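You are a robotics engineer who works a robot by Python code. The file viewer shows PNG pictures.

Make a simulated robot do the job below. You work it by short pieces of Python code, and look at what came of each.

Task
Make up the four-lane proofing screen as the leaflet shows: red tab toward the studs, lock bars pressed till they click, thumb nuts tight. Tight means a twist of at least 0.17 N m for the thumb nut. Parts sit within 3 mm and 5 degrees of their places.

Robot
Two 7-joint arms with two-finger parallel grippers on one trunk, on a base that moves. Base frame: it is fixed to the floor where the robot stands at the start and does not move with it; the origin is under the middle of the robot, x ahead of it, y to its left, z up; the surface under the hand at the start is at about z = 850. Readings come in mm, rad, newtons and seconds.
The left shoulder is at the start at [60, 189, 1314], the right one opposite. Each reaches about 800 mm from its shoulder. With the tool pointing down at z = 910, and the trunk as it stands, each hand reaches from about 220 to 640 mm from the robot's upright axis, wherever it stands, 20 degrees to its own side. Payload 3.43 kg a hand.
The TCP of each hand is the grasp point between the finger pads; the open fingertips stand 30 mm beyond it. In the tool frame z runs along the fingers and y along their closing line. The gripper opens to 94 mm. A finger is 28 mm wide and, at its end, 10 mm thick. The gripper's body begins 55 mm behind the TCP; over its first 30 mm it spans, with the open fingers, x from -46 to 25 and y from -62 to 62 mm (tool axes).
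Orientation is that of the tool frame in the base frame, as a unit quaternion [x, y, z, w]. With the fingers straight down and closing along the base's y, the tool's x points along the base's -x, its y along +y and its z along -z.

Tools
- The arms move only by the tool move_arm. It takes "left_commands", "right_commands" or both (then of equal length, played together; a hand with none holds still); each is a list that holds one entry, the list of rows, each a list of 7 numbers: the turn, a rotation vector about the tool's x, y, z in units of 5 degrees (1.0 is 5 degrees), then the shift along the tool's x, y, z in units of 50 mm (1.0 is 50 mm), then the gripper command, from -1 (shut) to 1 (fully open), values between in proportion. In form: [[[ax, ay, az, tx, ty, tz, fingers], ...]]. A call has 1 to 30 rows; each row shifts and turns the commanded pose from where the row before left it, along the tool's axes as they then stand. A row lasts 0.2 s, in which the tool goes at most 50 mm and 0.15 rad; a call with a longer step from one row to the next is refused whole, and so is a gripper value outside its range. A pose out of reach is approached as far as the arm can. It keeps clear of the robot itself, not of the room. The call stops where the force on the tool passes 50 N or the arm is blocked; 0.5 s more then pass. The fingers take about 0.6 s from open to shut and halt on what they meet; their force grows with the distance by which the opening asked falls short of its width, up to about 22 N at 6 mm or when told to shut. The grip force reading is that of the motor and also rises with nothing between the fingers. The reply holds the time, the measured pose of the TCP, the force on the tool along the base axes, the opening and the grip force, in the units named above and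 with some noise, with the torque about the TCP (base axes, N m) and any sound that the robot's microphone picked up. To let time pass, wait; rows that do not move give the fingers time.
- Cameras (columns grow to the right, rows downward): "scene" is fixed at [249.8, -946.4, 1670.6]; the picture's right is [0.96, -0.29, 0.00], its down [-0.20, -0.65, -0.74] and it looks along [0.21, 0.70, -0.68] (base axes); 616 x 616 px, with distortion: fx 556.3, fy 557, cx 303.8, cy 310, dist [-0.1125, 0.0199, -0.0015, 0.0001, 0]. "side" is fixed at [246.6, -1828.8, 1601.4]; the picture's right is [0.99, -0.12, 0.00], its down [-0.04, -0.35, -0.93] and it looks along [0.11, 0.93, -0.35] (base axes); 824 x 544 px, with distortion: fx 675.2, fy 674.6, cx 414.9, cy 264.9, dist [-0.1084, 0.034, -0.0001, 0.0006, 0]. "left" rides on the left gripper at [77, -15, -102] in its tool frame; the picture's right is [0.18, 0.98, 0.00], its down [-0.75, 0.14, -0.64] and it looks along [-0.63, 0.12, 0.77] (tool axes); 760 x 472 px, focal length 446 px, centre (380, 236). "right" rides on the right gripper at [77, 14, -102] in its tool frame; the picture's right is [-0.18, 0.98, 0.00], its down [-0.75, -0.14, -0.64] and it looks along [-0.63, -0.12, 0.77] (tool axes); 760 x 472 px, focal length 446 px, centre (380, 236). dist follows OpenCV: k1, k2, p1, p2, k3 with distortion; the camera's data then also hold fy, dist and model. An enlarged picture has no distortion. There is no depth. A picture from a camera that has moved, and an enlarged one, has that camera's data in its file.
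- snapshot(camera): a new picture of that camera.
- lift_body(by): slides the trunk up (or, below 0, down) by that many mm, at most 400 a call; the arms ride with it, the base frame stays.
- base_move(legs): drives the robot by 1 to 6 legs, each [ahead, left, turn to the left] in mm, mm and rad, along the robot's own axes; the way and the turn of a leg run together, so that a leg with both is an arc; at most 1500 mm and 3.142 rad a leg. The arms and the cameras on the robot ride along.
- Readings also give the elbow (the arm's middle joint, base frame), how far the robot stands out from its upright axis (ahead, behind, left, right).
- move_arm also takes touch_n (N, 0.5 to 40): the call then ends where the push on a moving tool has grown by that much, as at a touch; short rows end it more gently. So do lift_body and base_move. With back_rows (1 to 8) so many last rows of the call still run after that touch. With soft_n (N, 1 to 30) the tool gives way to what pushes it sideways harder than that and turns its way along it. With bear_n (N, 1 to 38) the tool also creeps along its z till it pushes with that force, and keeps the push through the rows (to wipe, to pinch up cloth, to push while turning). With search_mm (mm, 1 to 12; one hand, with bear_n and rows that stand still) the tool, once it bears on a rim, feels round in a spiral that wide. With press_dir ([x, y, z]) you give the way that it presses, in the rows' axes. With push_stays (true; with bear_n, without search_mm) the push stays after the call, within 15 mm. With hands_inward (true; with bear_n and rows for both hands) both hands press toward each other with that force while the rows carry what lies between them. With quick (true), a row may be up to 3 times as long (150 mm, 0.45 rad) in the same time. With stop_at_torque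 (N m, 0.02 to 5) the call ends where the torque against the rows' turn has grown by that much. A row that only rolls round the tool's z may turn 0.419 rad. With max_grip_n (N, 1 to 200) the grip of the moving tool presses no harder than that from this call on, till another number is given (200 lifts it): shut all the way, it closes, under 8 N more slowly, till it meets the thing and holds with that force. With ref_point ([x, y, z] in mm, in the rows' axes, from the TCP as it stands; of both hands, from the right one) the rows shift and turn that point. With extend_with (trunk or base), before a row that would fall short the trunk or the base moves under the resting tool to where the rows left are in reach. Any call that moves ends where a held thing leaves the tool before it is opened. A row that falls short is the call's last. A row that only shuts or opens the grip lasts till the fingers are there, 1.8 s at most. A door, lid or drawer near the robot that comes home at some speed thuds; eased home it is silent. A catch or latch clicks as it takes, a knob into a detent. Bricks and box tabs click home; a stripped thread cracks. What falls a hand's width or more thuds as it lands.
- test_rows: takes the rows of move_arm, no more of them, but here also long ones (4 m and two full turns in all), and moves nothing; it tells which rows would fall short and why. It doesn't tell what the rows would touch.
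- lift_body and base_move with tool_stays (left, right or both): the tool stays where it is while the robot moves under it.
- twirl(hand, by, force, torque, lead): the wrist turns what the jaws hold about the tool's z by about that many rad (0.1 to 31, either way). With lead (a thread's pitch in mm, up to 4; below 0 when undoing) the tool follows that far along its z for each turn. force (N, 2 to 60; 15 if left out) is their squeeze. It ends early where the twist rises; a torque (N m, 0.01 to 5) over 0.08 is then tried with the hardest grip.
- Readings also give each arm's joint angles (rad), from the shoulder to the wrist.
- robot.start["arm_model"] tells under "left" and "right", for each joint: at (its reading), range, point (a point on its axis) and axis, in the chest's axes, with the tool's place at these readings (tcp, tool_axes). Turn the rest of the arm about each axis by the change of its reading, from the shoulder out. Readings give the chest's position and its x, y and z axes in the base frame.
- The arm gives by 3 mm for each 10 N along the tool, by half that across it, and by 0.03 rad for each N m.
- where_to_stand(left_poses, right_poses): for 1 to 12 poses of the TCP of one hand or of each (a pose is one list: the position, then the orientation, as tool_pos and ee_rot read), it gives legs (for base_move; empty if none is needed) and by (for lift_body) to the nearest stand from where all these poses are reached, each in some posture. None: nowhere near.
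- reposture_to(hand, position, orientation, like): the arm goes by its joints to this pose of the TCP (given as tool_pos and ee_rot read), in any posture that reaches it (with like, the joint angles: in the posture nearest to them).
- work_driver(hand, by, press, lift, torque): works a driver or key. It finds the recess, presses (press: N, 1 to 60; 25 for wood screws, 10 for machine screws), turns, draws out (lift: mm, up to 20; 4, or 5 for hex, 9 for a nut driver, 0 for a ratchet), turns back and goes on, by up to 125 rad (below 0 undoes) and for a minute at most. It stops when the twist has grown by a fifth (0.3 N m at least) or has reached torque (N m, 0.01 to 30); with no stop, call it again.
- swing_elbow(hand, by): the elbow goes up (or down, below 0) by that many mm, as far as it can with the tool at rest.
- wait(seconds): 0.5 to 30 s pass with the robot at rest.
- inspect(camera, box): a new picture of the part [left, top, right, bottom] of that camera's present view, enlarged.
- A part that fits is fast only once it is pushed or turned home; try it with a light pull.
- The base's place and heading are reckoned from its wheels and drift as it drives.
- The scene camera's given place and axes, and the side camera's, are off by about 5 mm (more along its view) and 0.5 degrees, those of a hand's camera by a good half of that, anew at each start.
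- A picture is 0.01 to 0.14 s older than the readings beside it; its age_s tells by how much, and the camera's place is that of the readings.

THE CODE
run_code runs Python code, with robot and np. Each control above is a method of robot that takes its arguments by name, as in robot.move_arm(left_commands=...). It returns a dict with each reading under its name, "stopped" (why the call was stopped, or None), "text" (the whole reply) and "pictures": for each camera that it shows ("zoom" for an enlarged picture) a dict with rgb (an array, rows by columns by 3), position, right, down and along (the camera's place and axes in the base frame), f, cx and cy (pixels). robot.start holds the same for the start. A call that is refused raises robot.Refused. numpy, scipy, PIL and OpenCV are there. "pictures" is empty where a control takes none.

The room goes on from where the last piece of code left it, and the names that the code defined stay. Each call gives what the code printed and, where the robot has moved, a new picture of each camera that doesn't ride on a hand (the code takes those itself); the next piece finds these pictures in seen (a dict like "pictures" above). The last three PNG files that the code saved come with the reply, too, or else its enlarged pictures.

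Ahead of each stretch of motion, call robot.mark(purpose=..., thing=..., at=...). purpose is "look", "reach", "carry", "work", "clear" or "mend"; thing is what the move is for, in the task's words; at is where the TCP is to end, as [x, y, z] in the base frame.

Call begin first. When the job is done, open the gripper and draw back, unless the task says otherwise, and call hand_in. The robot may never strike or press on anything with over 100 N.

Request:
begin()

```text
The code runs in /workdir/runs/start0.
clock: 0.0
left_tool_pos: [253.9, 366.2, 1142.2]
left_ee_rot: [0.0, 1.0, 0.0, 0.001]
left_wrist_force: [-0.6, 0.6, 0.3]
left_torque: [-0.01, 0.01, 0.0]
left_width: 93.8
left_gripper_force: 0.0
left_joint angles: [0.749, 0.108, 0.461, 2.203, 0.0, 0.37, -0.749]
left_elbow: [157.0, 278.2, 1587.7]
right_tool_pos: [321.1, -434.2, 1165.3]
right_ee_rot: [-0.001, 1.0, 0.0, 0.0]
right_wrist_force: [-0.3, 0.3, -1.0]
right_torque: [-0.01, -0.01, -0.01]
right_width: 93.8
right_gripper_force: 0.1
right_joint angles: [0.752, 0.307, 0.346, 1.869, 0.0, 0.62, -0.752]
right_elbow: [186.0, -306.4, 1572.5]
trunk travel left (down, up): [-886.0, 104.0]
robot x, y, heading: [-0.4, 2.2, 0.001]
stands out: [377.0, 230.0, 429.0, 495.0]
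chest position: [1.3, 0.2, 1312.7]
chest axes: [[1.0, 0.0, -0.0008], [0.0, 1.0, 0.0002], [0.0008, -0.0002, 1.0]]
at 0 s; pictures: scene, side
```

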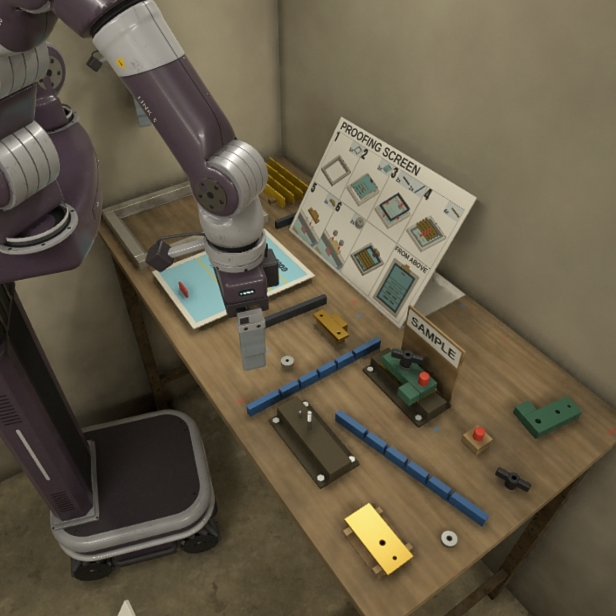

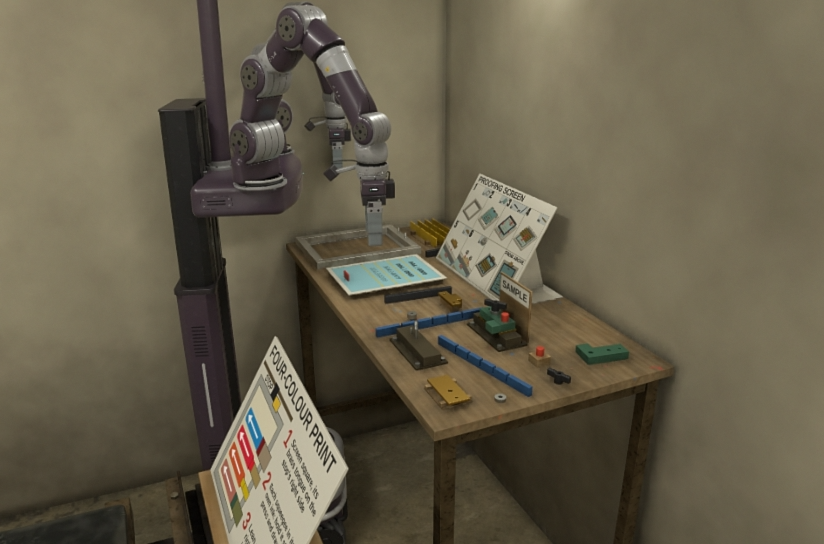

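```python
from PIL import Image
import json
def sv(p,name):
    Image.fromarray(np.asarray(p['rgb']).astype('uint8')).save(name)
r=robot.inspect(camera='scene',box=[280,105,490,335])
print(r['text']); sv(r['pictures']['zoom'],'a.png')
print(r['pictures']['zoom']['rgb'].shape)
print(robot.start.keys()); print(robot.start['arm_model'])
r=robot.snapshot(camera='left'); sv(r['pictures']['left'],'l.png')
r=robot.snapshot(camera='right'); sv(r['pictures']['right'],'r.png')
print({k:v for k,v in r['pictures']['right'].items() if k!='rgb'})
```

```text
2.61 times; it has an f, cx and cy of its own
(616, 616, 3)
dict_keys(['stopped', 'text', 'clock', 'left_tool_pos', 'left_ee_rot', 'left_wrist_force', 'left_torque', 'left_width', 'left_gripper_force', 'left_joint angles', 'left_elbow', 'right_tool_pos', 'right_ee_rot', 'right_wrist_force', 'right_torque', 'right_width', 'right_gripper_force', 'right_joint angles', 'right_elbow', 'trunk travel left (down, up)', 'robot x, y, heading', 'stands out', 'chest position', 'chest axes', 'pictures', 'arm_model'])
{'left': {'at': [0.74857, 0.10804, 0.46024, 2.20295, -0.00017, 0.37036, -0.7484], 'range': [[-2.25147, 2.25147], [-0.31416, 2.70526], [-0.45379, 1.65806], [0.03491, 2.56563], [-2.86234, 2.86234], [-2.00713, 0.95993], [-3.00197, 3.00197]], 'point': [[59.0, 189.1, -99.6], [58.9, 189.1, 0.4], [71.4, 200.8, 158.3], [155.3, 278.8, 273.4], [202.0, 322.1, 205.3], [250.9, 367.4, 33.9], [251.0, 367.4, -36.1]], 'axis': [[-0.0008, 0.0002, 1.0], [-0.6805, 0.7327, -0.0007], [-0.6805, 0.7327, -0.0007], [-0.6805, 0.7327, -0.0007], [-0.266, -0.2462, 0.932], [-0.6805, 0.7328, -0.0006], [-0.0009, 0.0001, 1.0]], 'slides': [False, False, False, False, False, False, False], 'tcp': [251.1, 367.4, -171.1], 'tool_axes': [[-1.0, 0.0, -0.0009], [0.0, 1.0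, -0.0001], [0.0009, -0.0001, -1.0]]}, 'right': {'at': [0.75136, 0.30683, 0.34575, 1.86907, -0.00017, 0.62012, -0.75136], 'range': [[-2.25147, 2.25147], [-0.31416, 2.70526], [-0.45379, 1.65806], [0.03491, 2.56563], [-2.86234, 2.86234], [-2.00713, 0.95993], [-3.00197, 3.00197]], 'point': [[59.0, -188.6, -99.5], [58.9, -188.6, 0.5], [93.9, -221.3, 151.9], [184.3, -305.9, 257.1], [241.8, -359.5, 206.8], [320.0, -432.5, 57.2], [320.0, -432.5, -12.8]], 'axis': [[0.0008, -0.0002, -1.0], [0.6827, 0.7307, 0.0004], [0.6827, 0.7307, 0.0004], [0.6827, 0.7307, 0.0004], [0.4253, -0.3969, -0.8134], [0.6826, 0.7308, 0.0003], [0.0008, -0.0003, -1.0]], 'slides': [False, False, False, False, False, False, False], 'tcp': [320.1, -432.5, -147.8], 'tool_axes': [[-1.0, 0.0, -0.0008], [0.0, 1.0, -0.0003], [0.0008, -0.0003, -1.0]]}}
{'position': array([ 245.6, -417.7, 1266.9]), 'right': array([1.845e-01, 9.828e-01, 9.000e-04]), 'down': array([ 0.7543, -0.1421,  0.641 ]), 'along': array([ 0.6301, -0.1176, -0.7676]), 'f': 445.7, 'cx': 380.0, 'cy': 236.0, 'age_s': 0.093}
at 0 s; pictures: a.png, l.png, r.png
```

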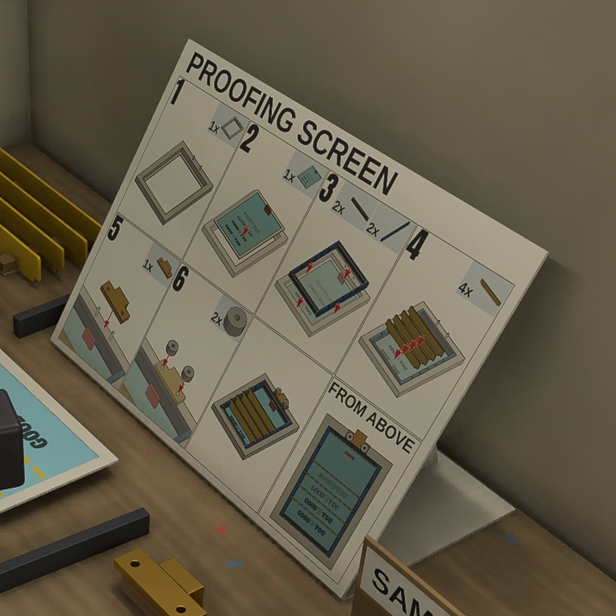

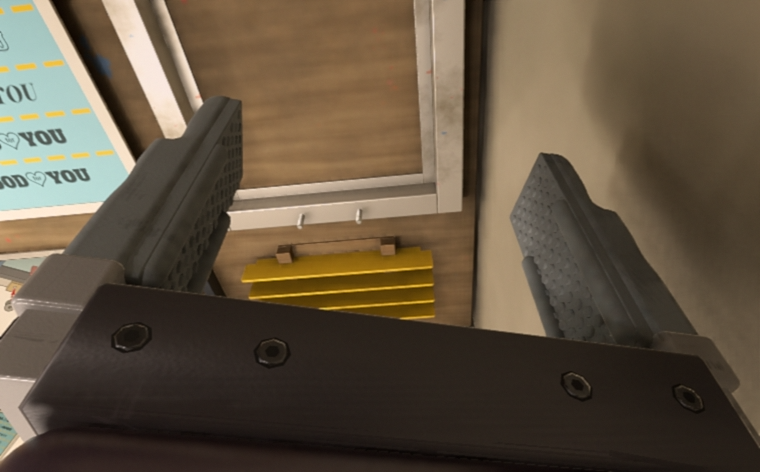

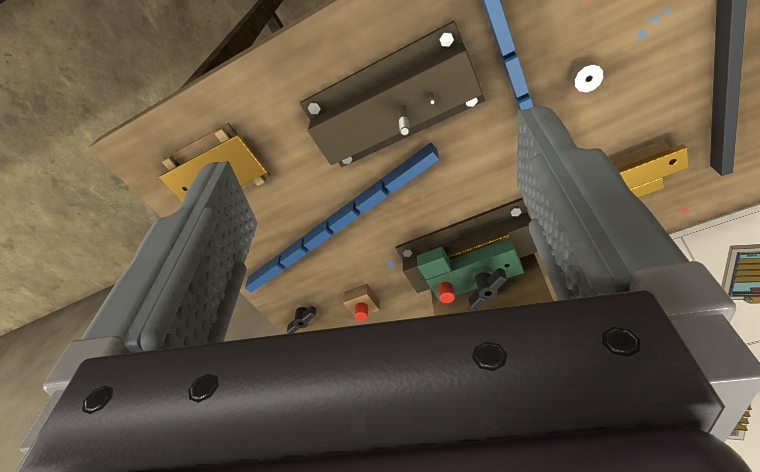

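```python
def insp(cam,box,name=None):
    r=robot.inspect(camera=cam,box=box); p=r['pictures']['zoom']
    if name: sv(p,name)
    return p
def mosaic(ps,name,cols=2):
    ims=[np.asarray(p['rgb']).astype('uint8') if isinstance(p,dict) else p for p in ps]
    h=max(i.shape[0] for i in ims); w=max(i.shape[1] for i in ims)
    rows=(len(ims)+cols-1)//cols
    M=np.zeros((rows*h,cols*w,3),'uint8')
    for k,i in enumerate(ims):
        M[(k//cols)*h:(k//cols)*h+i.shape[0],(k%cols)*w:(k%cols)*w+i.shape[1]]=i
    Image.fromarray(M).save(name)
mosaic([insp('scene',b) for b in ([310,125,390,205],[340,150,420,230],[370,165,450,245],[395,185,475,265])],'a.png')
mosaic([insp('scene',b) for b in ([285,180,365,260],[305,200,385,280],[335,225,405,295],[365,245,445,325])],'b.png')
```

```text
at 0 s; pictures: a.png, b.png
```

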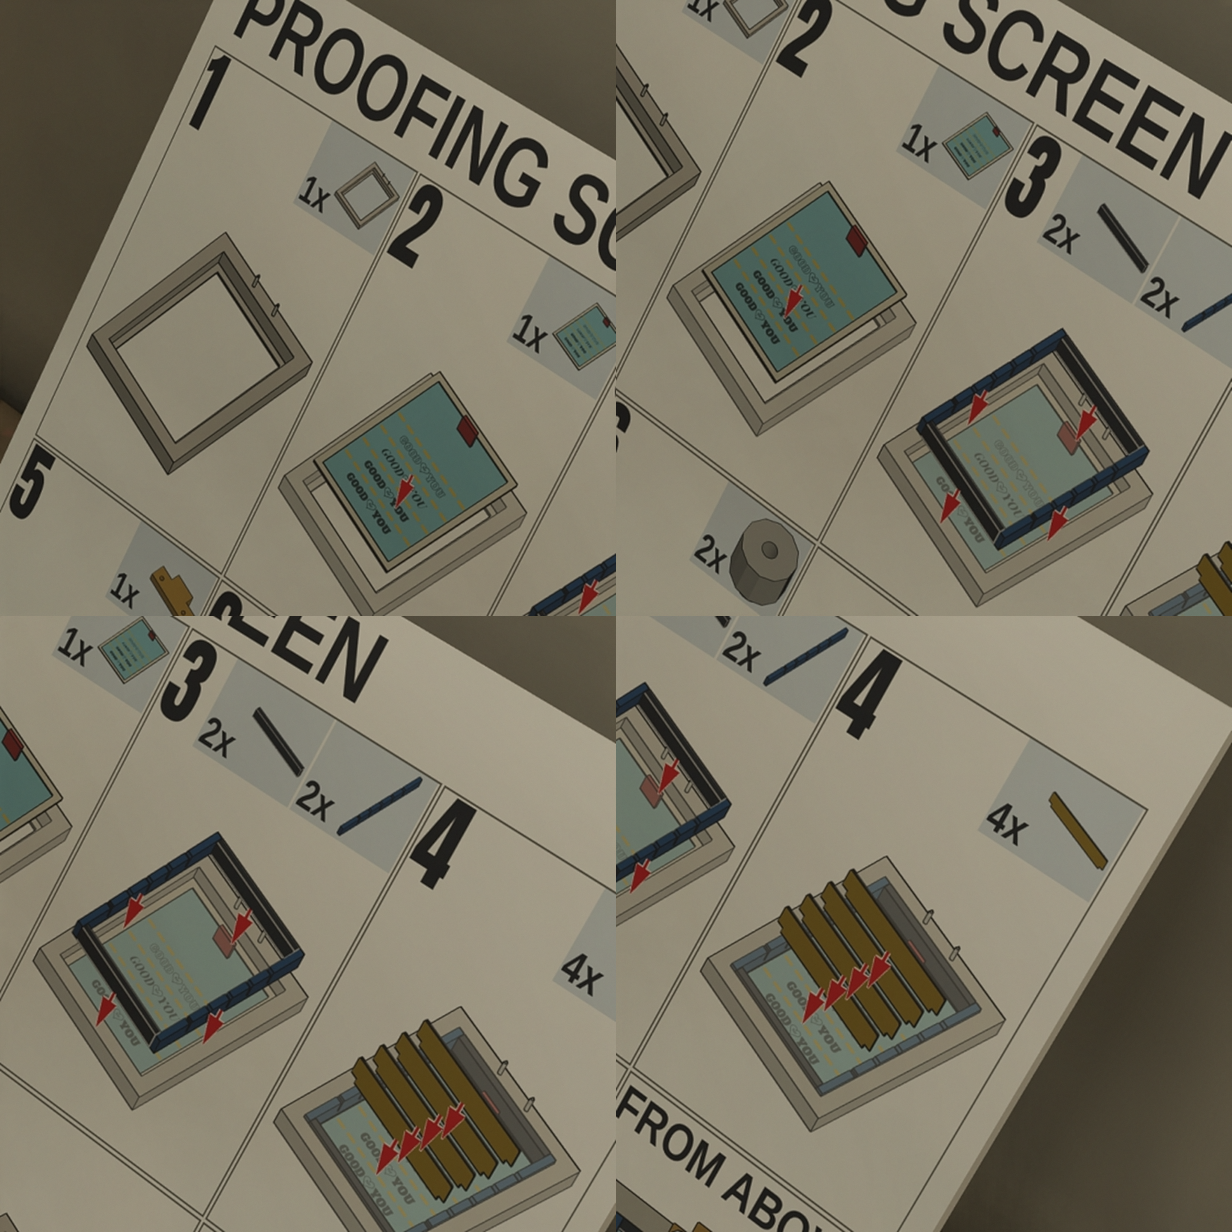

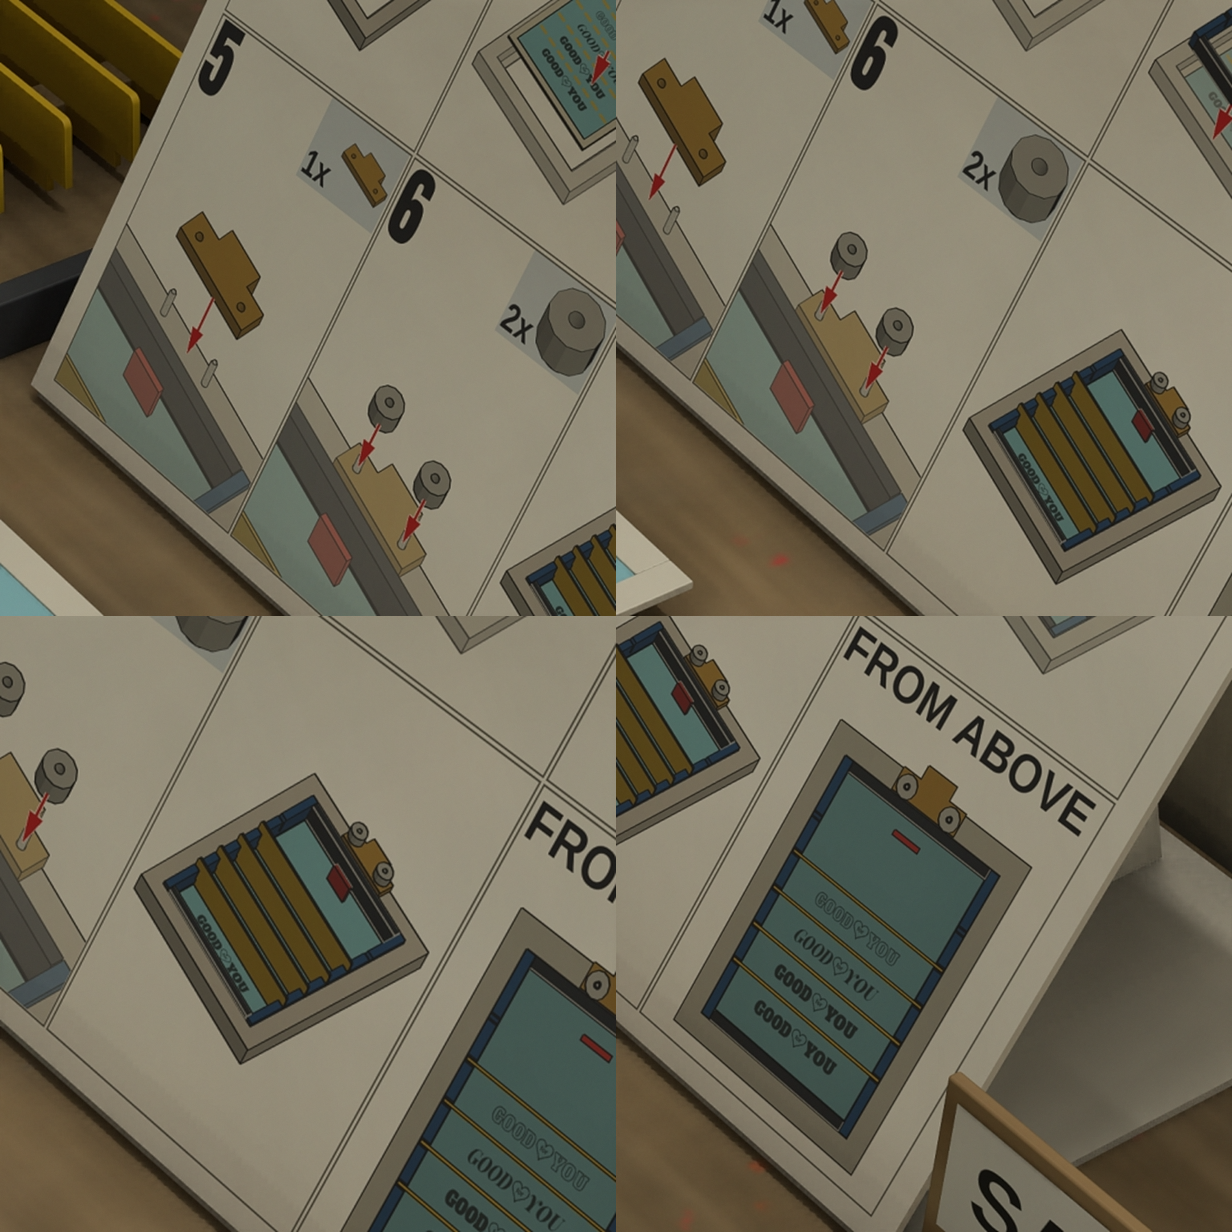

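```python
mosaic([insp('scene',b) for b in ([90,140,240,290],[140,210,290,360],[220,130,340,250],[230,270,400,440])],'a.png')
mosaic([insp('scene',b) for b in ([320,380,500,560],[330,470,480,620],[450,370,600,520],[340,300,470,430])],'b.png')
mosaic([insp('side',b) for b in ([280,200,400,280],[360,200,480,280],[320,240,460,330],[360,280,500,370])],'c.png')
```

```text
Traceback (most recent call last):
  File "code3", line 2, in <module>
    mosaic([insp('scene',b) for b in ([320,380,500,560],[330,470,480,620],[450,370,600,520],[340,300,470,430])],'b.png')
            ~~~~^^^^^^^^^^^
  File "code2", line 2, in insp
    r=robot.inspect(camera=cam,box=box); p=r['pictures']['zoom']
Refused: 620 is not a number from 0 to 616
at 0 s; pictures: a.png
```

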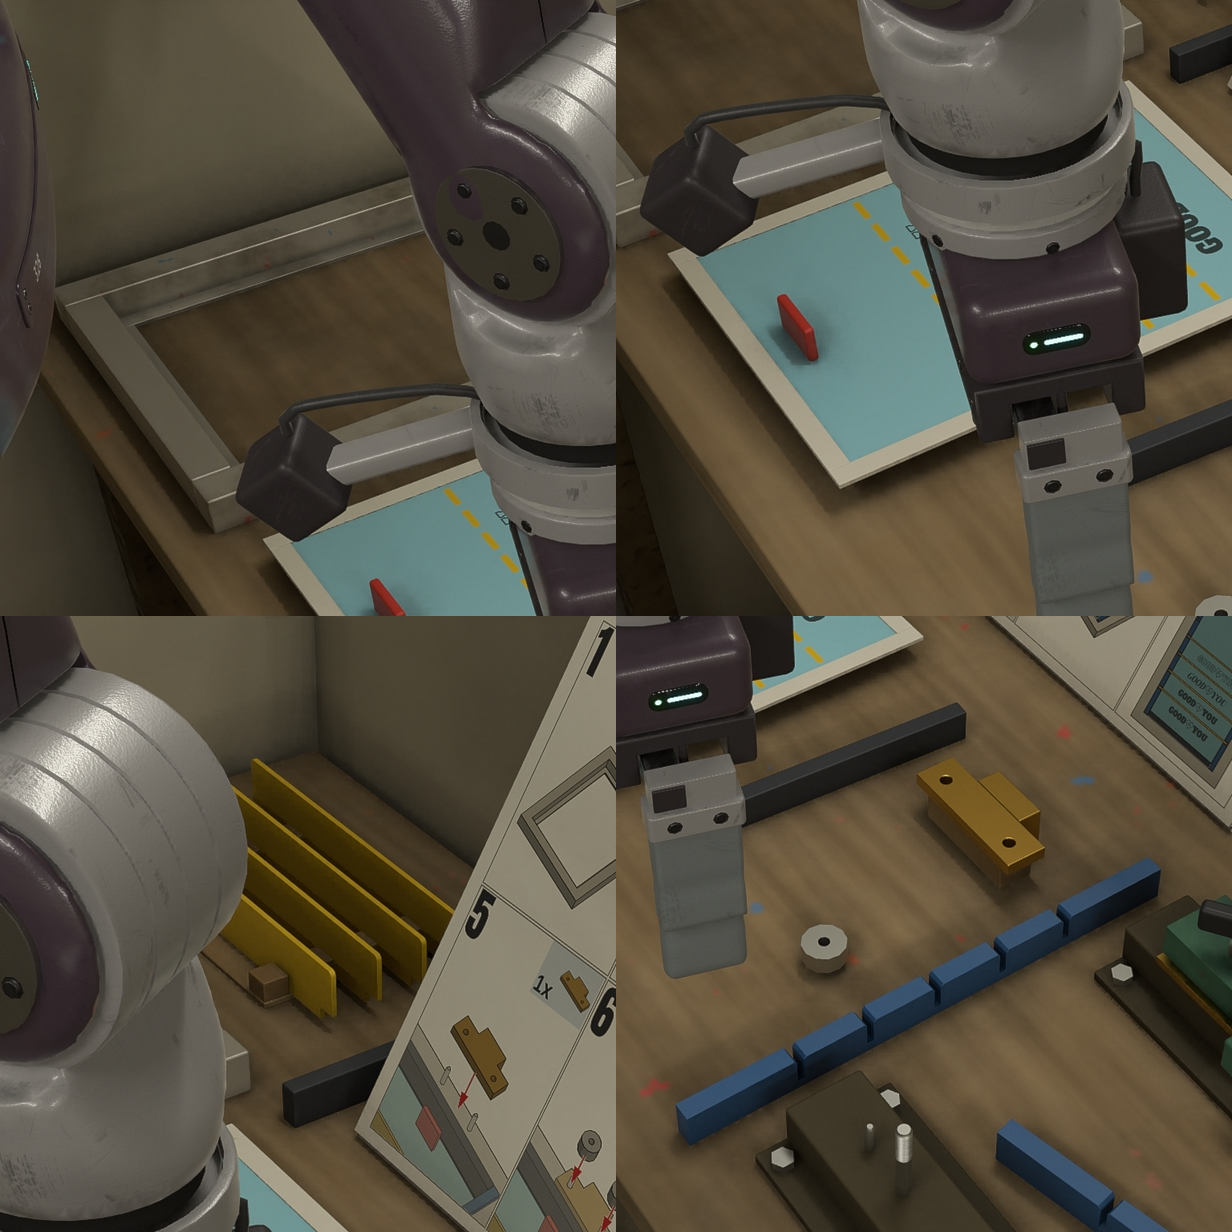

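```python
mosaic([insp('scene',b) for b in ([320,380,500,560],[330,465,480,615],[450,370,600,520],[340,300,470,430])],'b.png')
mosaic([insp('side',b) for b in ([280,200,400,280],[360,200,480,280],[320,240,460,330],[360,280,500,370])],'c.png')
mosaic([insp('left',b) for b in ([200,100,500,300],[200,200,460,350],[0,0,300,230],[280,0,560,220])],'a.png')
```

```text
at 0 s; pictures: b.png, c.png, a.png
```

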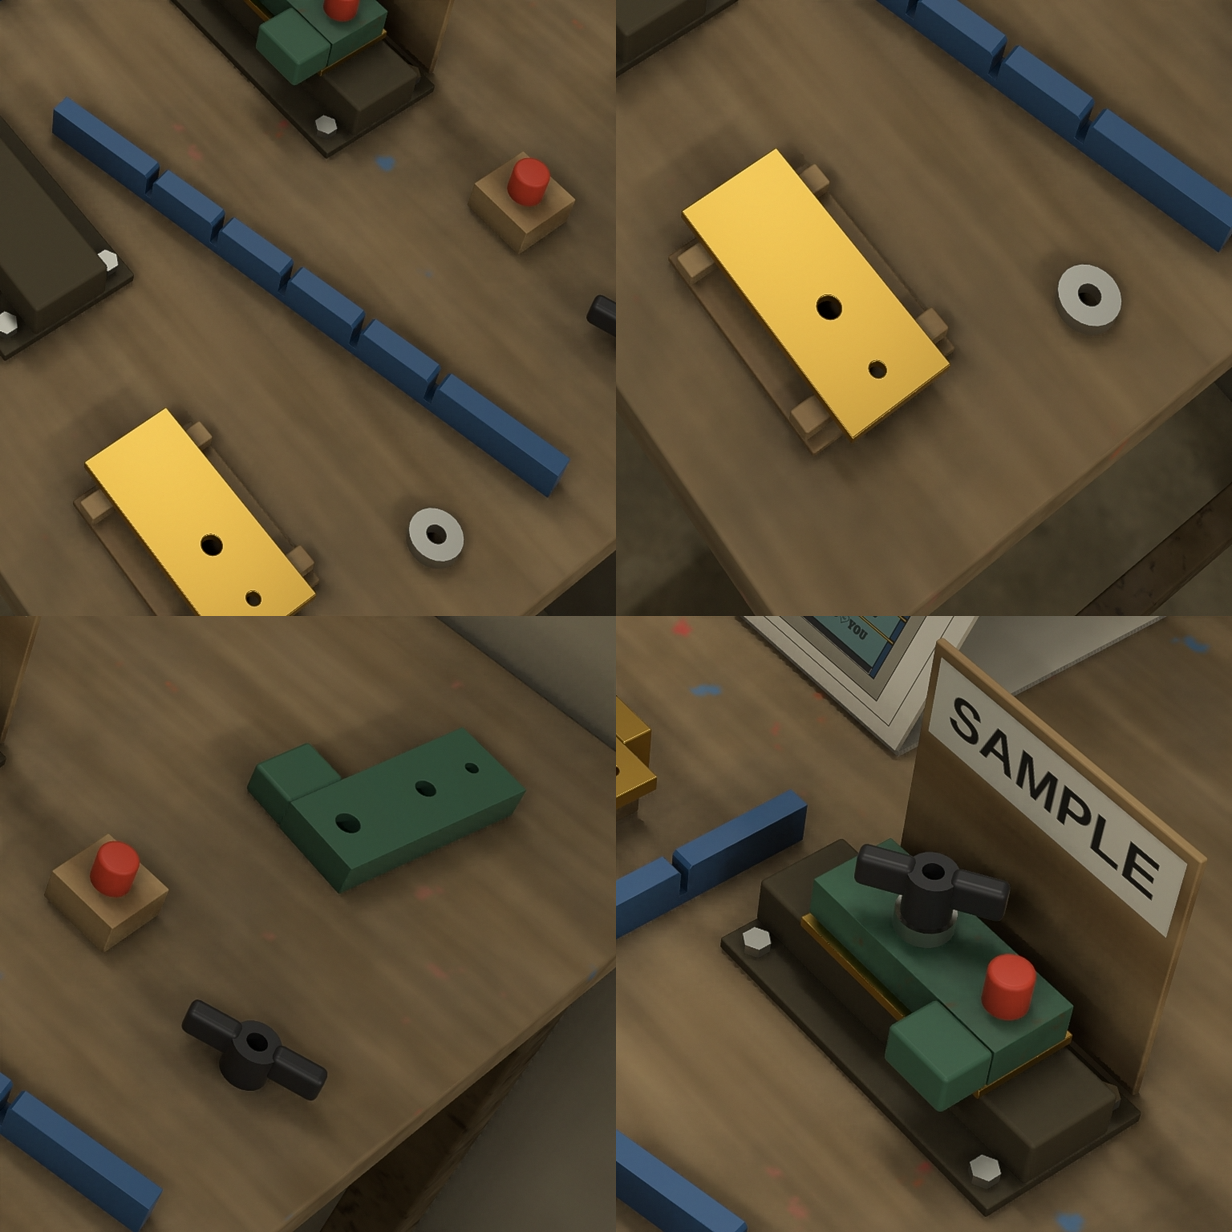

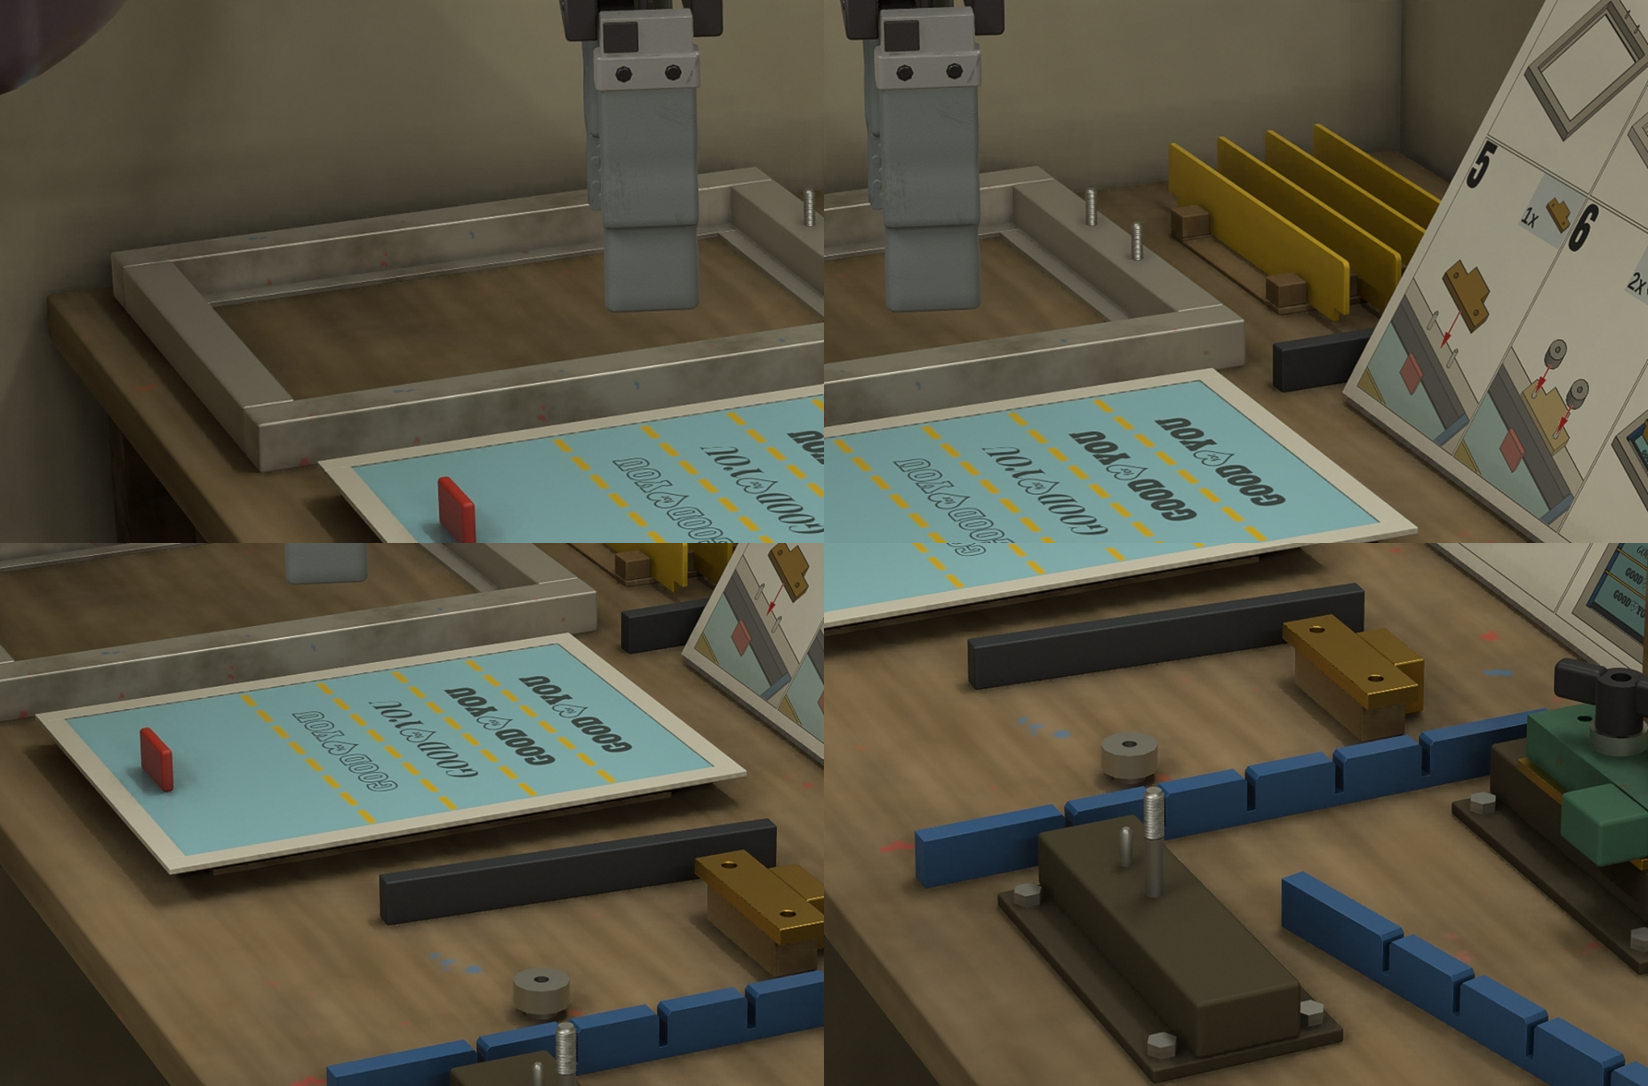

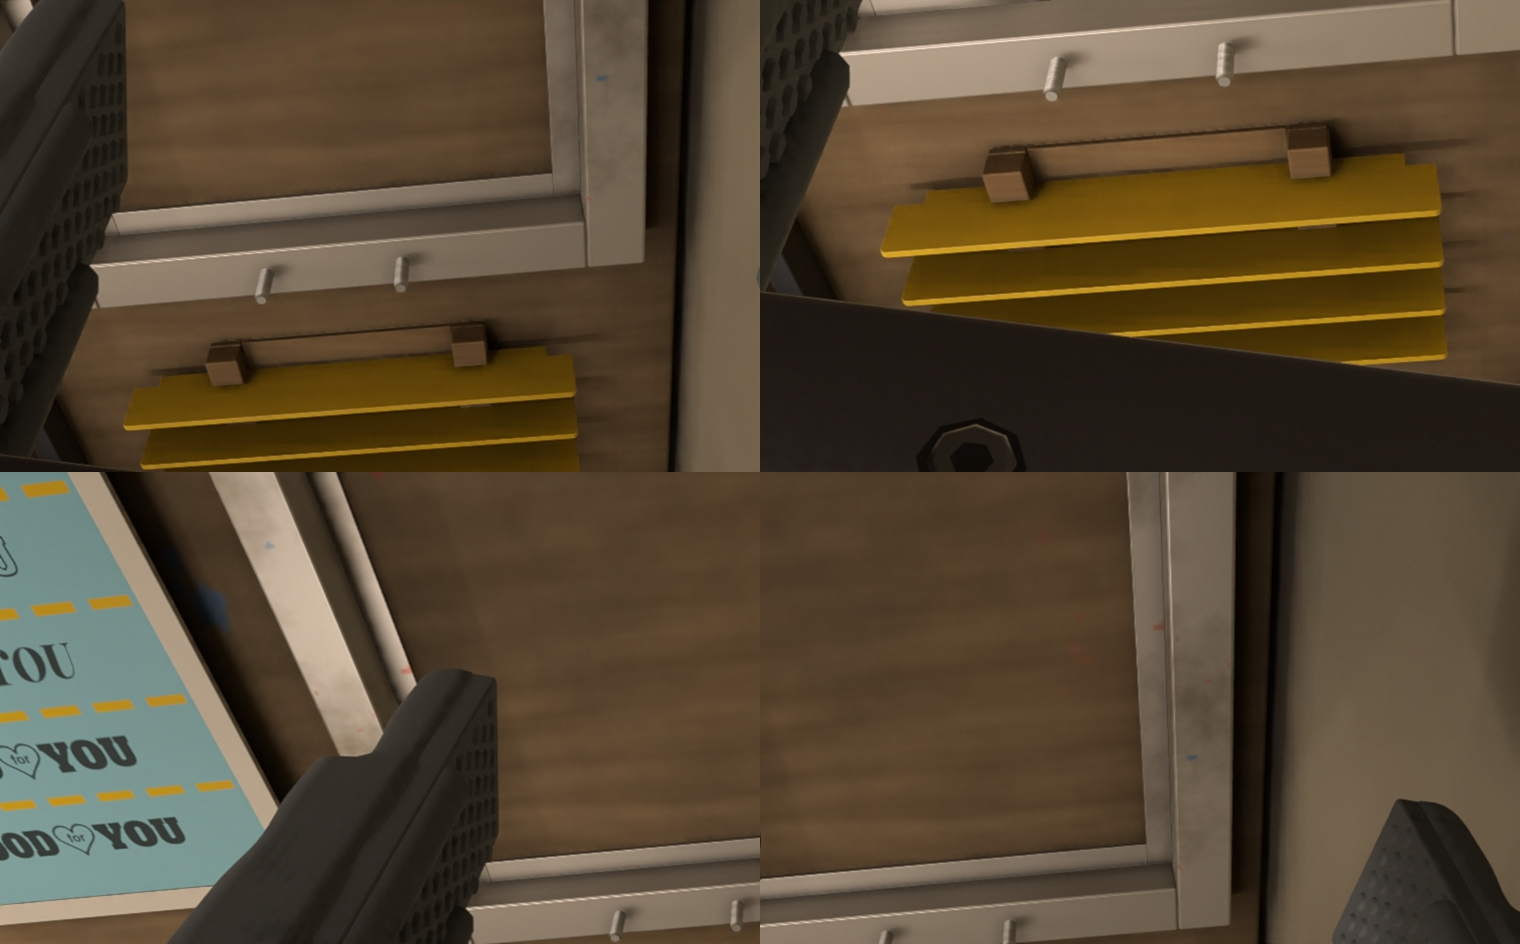

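```python
import cv2, time
from scipy.spatial.transform import Rotation as Rot
from scipy.optimize import least_squares
np.set_printoptions(precision=2,suppress=True,linewidth=160)
def camR(p): return np.array([p['right'],p['down'],p['along']],float)
def proj(p,P):
    P=np.asarray(P,float); c=(P-np.array(p['position']))@camR(p).T
    x=c[...,0]/c[...,2]; y=c[...,1]/c[...,2]
    if p.get('dist') is not None:
        k1,k2,p1,p2,k3=p['dist']; r2=x*x+y*y; rad=1+k1*r2+k2*r2**2+k3*r2**3
        x,y=x*rad+2*p1*x*y+p2*(r2+2*x*x), y*rad+p1*(r2+2*y*y)+2*p2*x*y
    return np.stack([p['f']*x+p['cx'],p.get('fy',p['f'])*y+p['cy']],-1)
def ray(p,uv):
    x=(uv[0]-p['cx'])/p['f']; y=(uv[1]-p['cy'])/p.get('fy',p['f'])
    if p.get('dist') is not None:
        x,y=cv2.undistortPoints(np.array([[[x,y]]],float),np.eye(3),np.array(p['dist'],float))[0,0]
    d=np.array([x,y,1.])@camR(p); return np.array(p['position'],float),d/np.linalg.norm(d)
def onz(p,uv,z):
    o,d=ray(p,uv); return o+d*(z-o[2])/d[2]
def tri(*obs):
    A=np.zeros((3,3));b=np.zeros(3);R=[]
    for p,uv in obs:
        o,d=ray(p,uv); M=np.eye(3)-np.outer(d,d); A+=M;b+=M@o;R.append((o,M))
    X=np.linalg.solve(A,b); return X,[round(float(np.linalg.norm(M@(X-o))),2) for o,M in R]
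def ortho(p,x0,x1,y0,y1,z,s=2,grid=50):
    # picture: up=+x, left=+y
    xs=np.arange(x1,x0,-1/s); ys=np.arange(y1,y0,-1/s)
    X,Y=np.meshgrid(xs,ys,indexing='ij'); uv=proj(p,np.stack([X,Y,np.full_like(X,z)],-1)).astype('float32')
    im=cv2.remap(np.asarray(p['rgb']).astype('uint8'),uv[...,0],uv[...,1],cv2.INTER_CUBIC).copy()
    if grid:
        ov=im.copy()
        for x in np.arange(np.ceil(x0/grid)*grid,x1,grid):
            r=int(round((x1-x)*s)); cv2.line(ov,(0,r),(im.shape[1],r),(0,255,0),1); 
        for y in np.arange(np.ceil(y0/grid)*grid,y1,grid):
            c=int(round((y1-y)*s)); cv2.line(ov,(c,0),(c,im.shape[0]),(0,255,0),1)
        im=cv2.addWeighted(im,.75,ov,.25,0)
        for x in np.arange(np.ceil(x0/grid)*grid,x1,grid):
            cv2.putText(im,str(int(x)),(2,int(round((x1-x)*s))-2),0,.4,(255,255,255),1)
        for y in np.arange(np.ceil(y0/grid)*grid,y1,grid):
            cv2.putText(im,str(int(y)),(int(round((y1-y)*s))+2,12),0,.4,(255,255,255),1)
    return im
def svi(im,name): Image.fromarray(im).save(name)
S0=robot.snapshot(camera='scene')['pictures']['scene']; D0=robot.snapshot(camera='side')['pictures']['side']
L0=robot.snapshot(camera='left')['pictures']['left']; R0=robot.snapshot(camera='right')['pictures']['right']
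for p in (S0,D0,L0,R0): print({k:v for k,v in p.items() if k!='rgb'})
svi(ortho(S0,150,900,-800,600,850,1),'a.png')
svi(ortho(L0,200,850,-100,600,850,1.5),'b.png')
svi(ortho(R0,200,850,-800,200,850,1.3),'c.png')
```

```text
{'position': array([ 249.8, -946.4, 1670.6]), 'right': array([ 0.96, -0.29,  0.  ]), 'down': array([-0.2 , -0.65, -0.74]), 'along': array([ 0.21,  0.7 , -0.68]), 'f': 556.3, 'cx': 303.8, 'cy': 310.0, 'fy': 557.0, 'dist': array([-0.11,  0.02, -0.  ,  0.  ,  0.  ]), 'model': 'radial', 'age_s': 0.069}
{'position': array([  246.6, -1828.8,  1601.4]), 'right': array([ 0.99, -0.12,  0.  ]), 'down': array([-0.04, -0.35, -0.93]), 'along': array([ 0.11,  0.93, -0.35]), 'f': 675.2, 'cx': 414.9, 'cy': 264.9, 'fy': 674.6, 'dist': array([-0.11,  0.03, -0.  ,  0.  ,  0.  ]), 'model': 'radial', 'age_s': 0.074}
{'position': array([ 175.4,  352.2, 1243.9]), 'right': array([-0.18,  0.98,  0.  ]), 'down': array([0.75, 0.14, 0.64]), 'along': array([ 0.63,  0.12, -0.77]), 'f': 445.7, 'cx': 380.0, 'cy': 236.0, 'age_s': 0.102}
{'position': array([ 245.6, -417.7, 1266.9]), 'right': array([0.18, 0.98, 0.  ]), 'down': array([ 0.75, -0.14,  0.64]), 'along': array([ 0.63, -0.12, -0.77]), 'f': 445.7, 'cx': 380.0, 'cy': 236.0, 'age_s': 0.093}
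at 0 s; pictures: a.png, b.png, c.png
```

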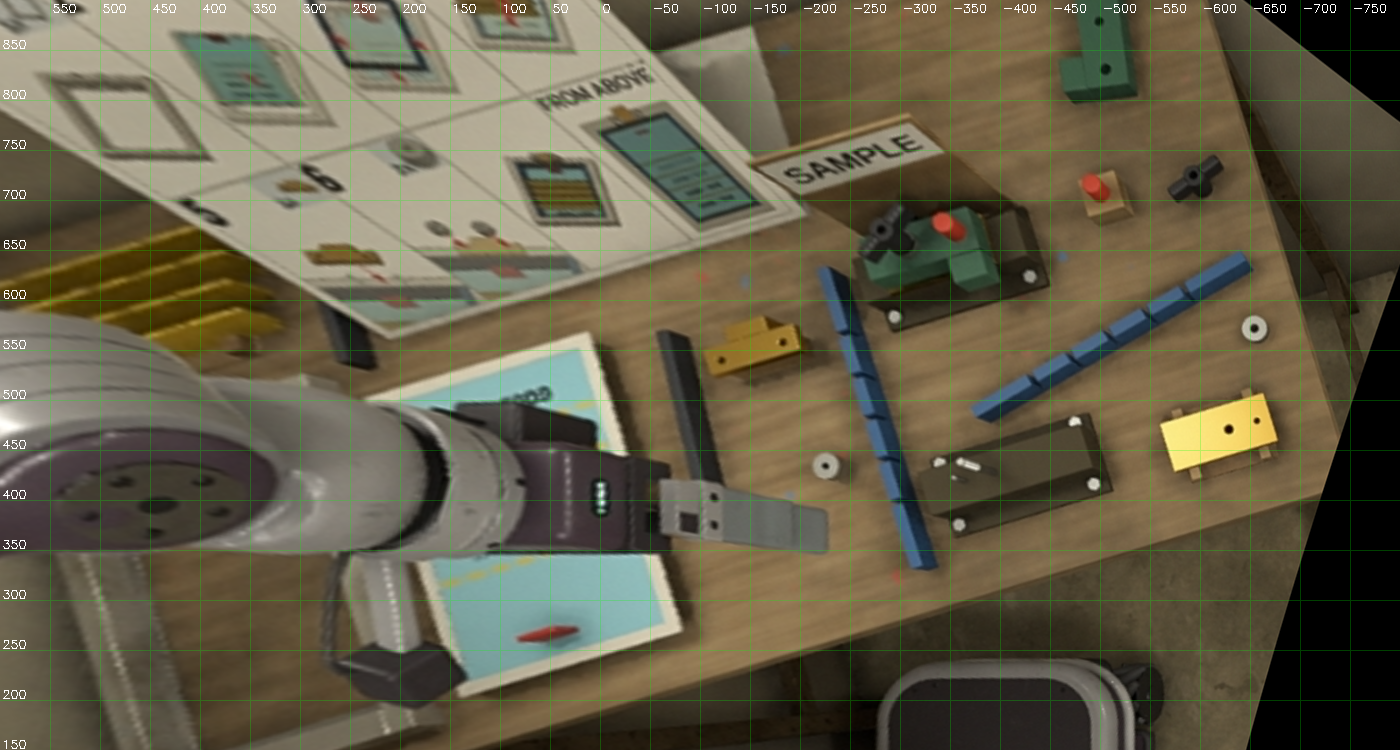

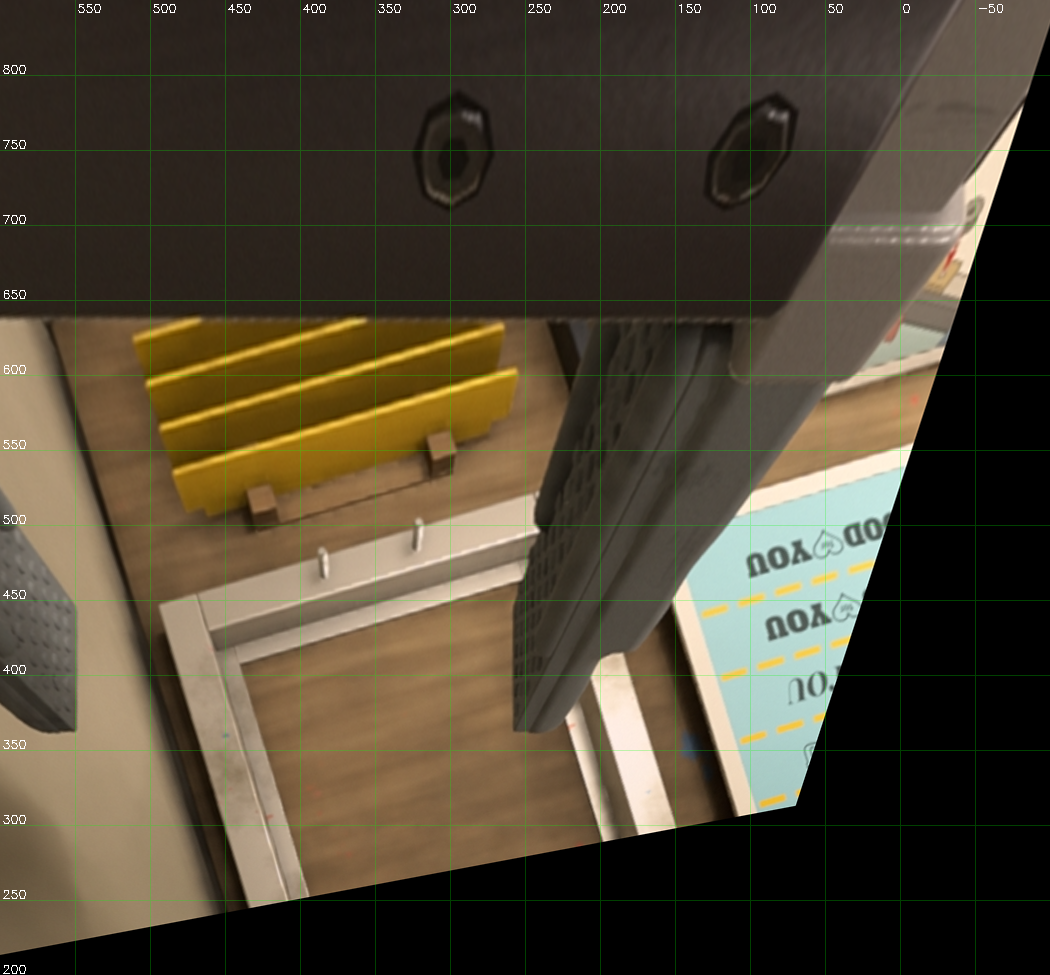

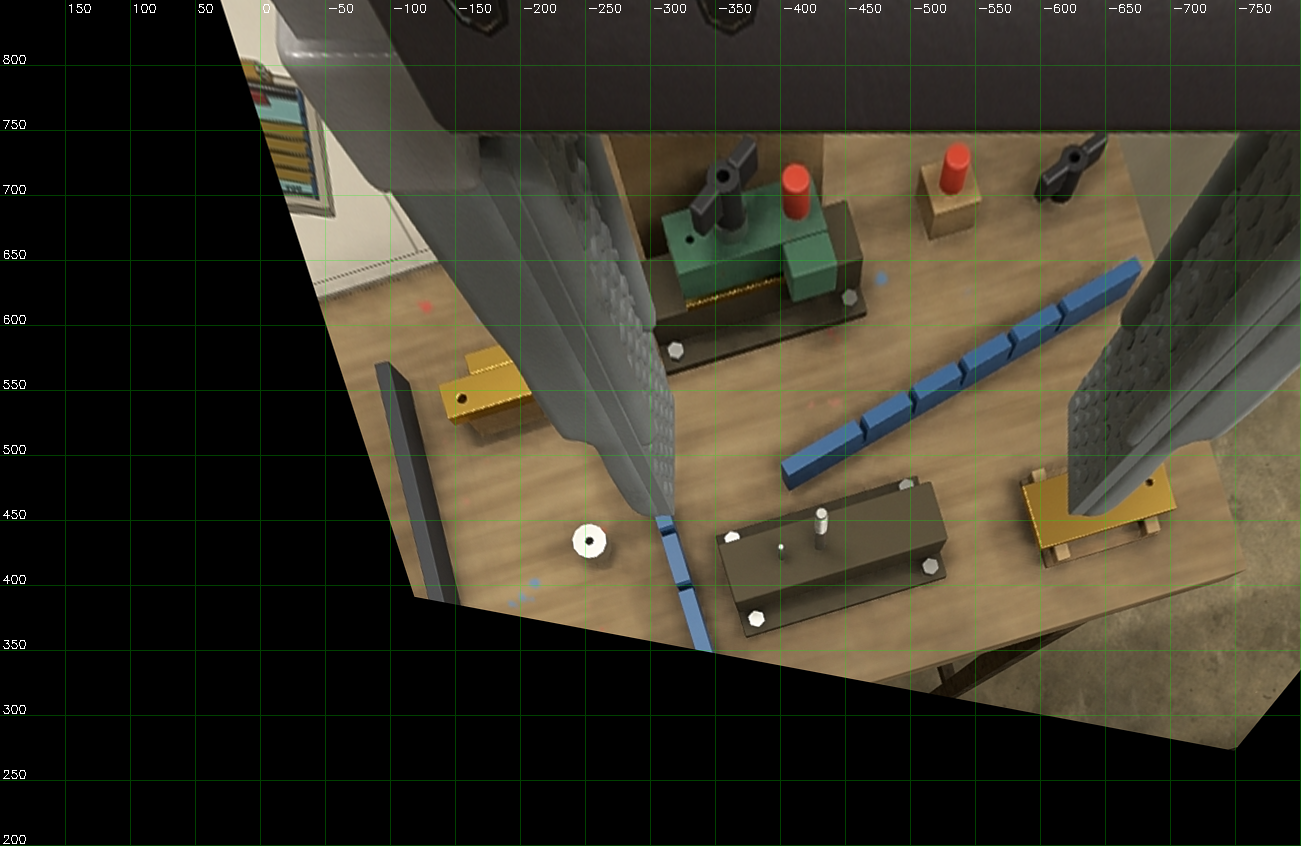

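```python
mosaic([insp('side',b) for b in ([470,240,600,330],[540,300,680,400],[400,200,480,260],[420,330,580,440])],'c.png')
mosaic([insp('scene',b) for b in ([400,250,520,370],[250,150,330,230],[450,300,570,420],[255,195,315,255])],'b.png')
mosaic([insp('left',b) for b in ([0,200,150,470],[170,230,290,320],[400,200,520,340],[0,150,200,300])],'a.png')
```

```text
at 0 s; pictures: c.png, b.png, a.png
```

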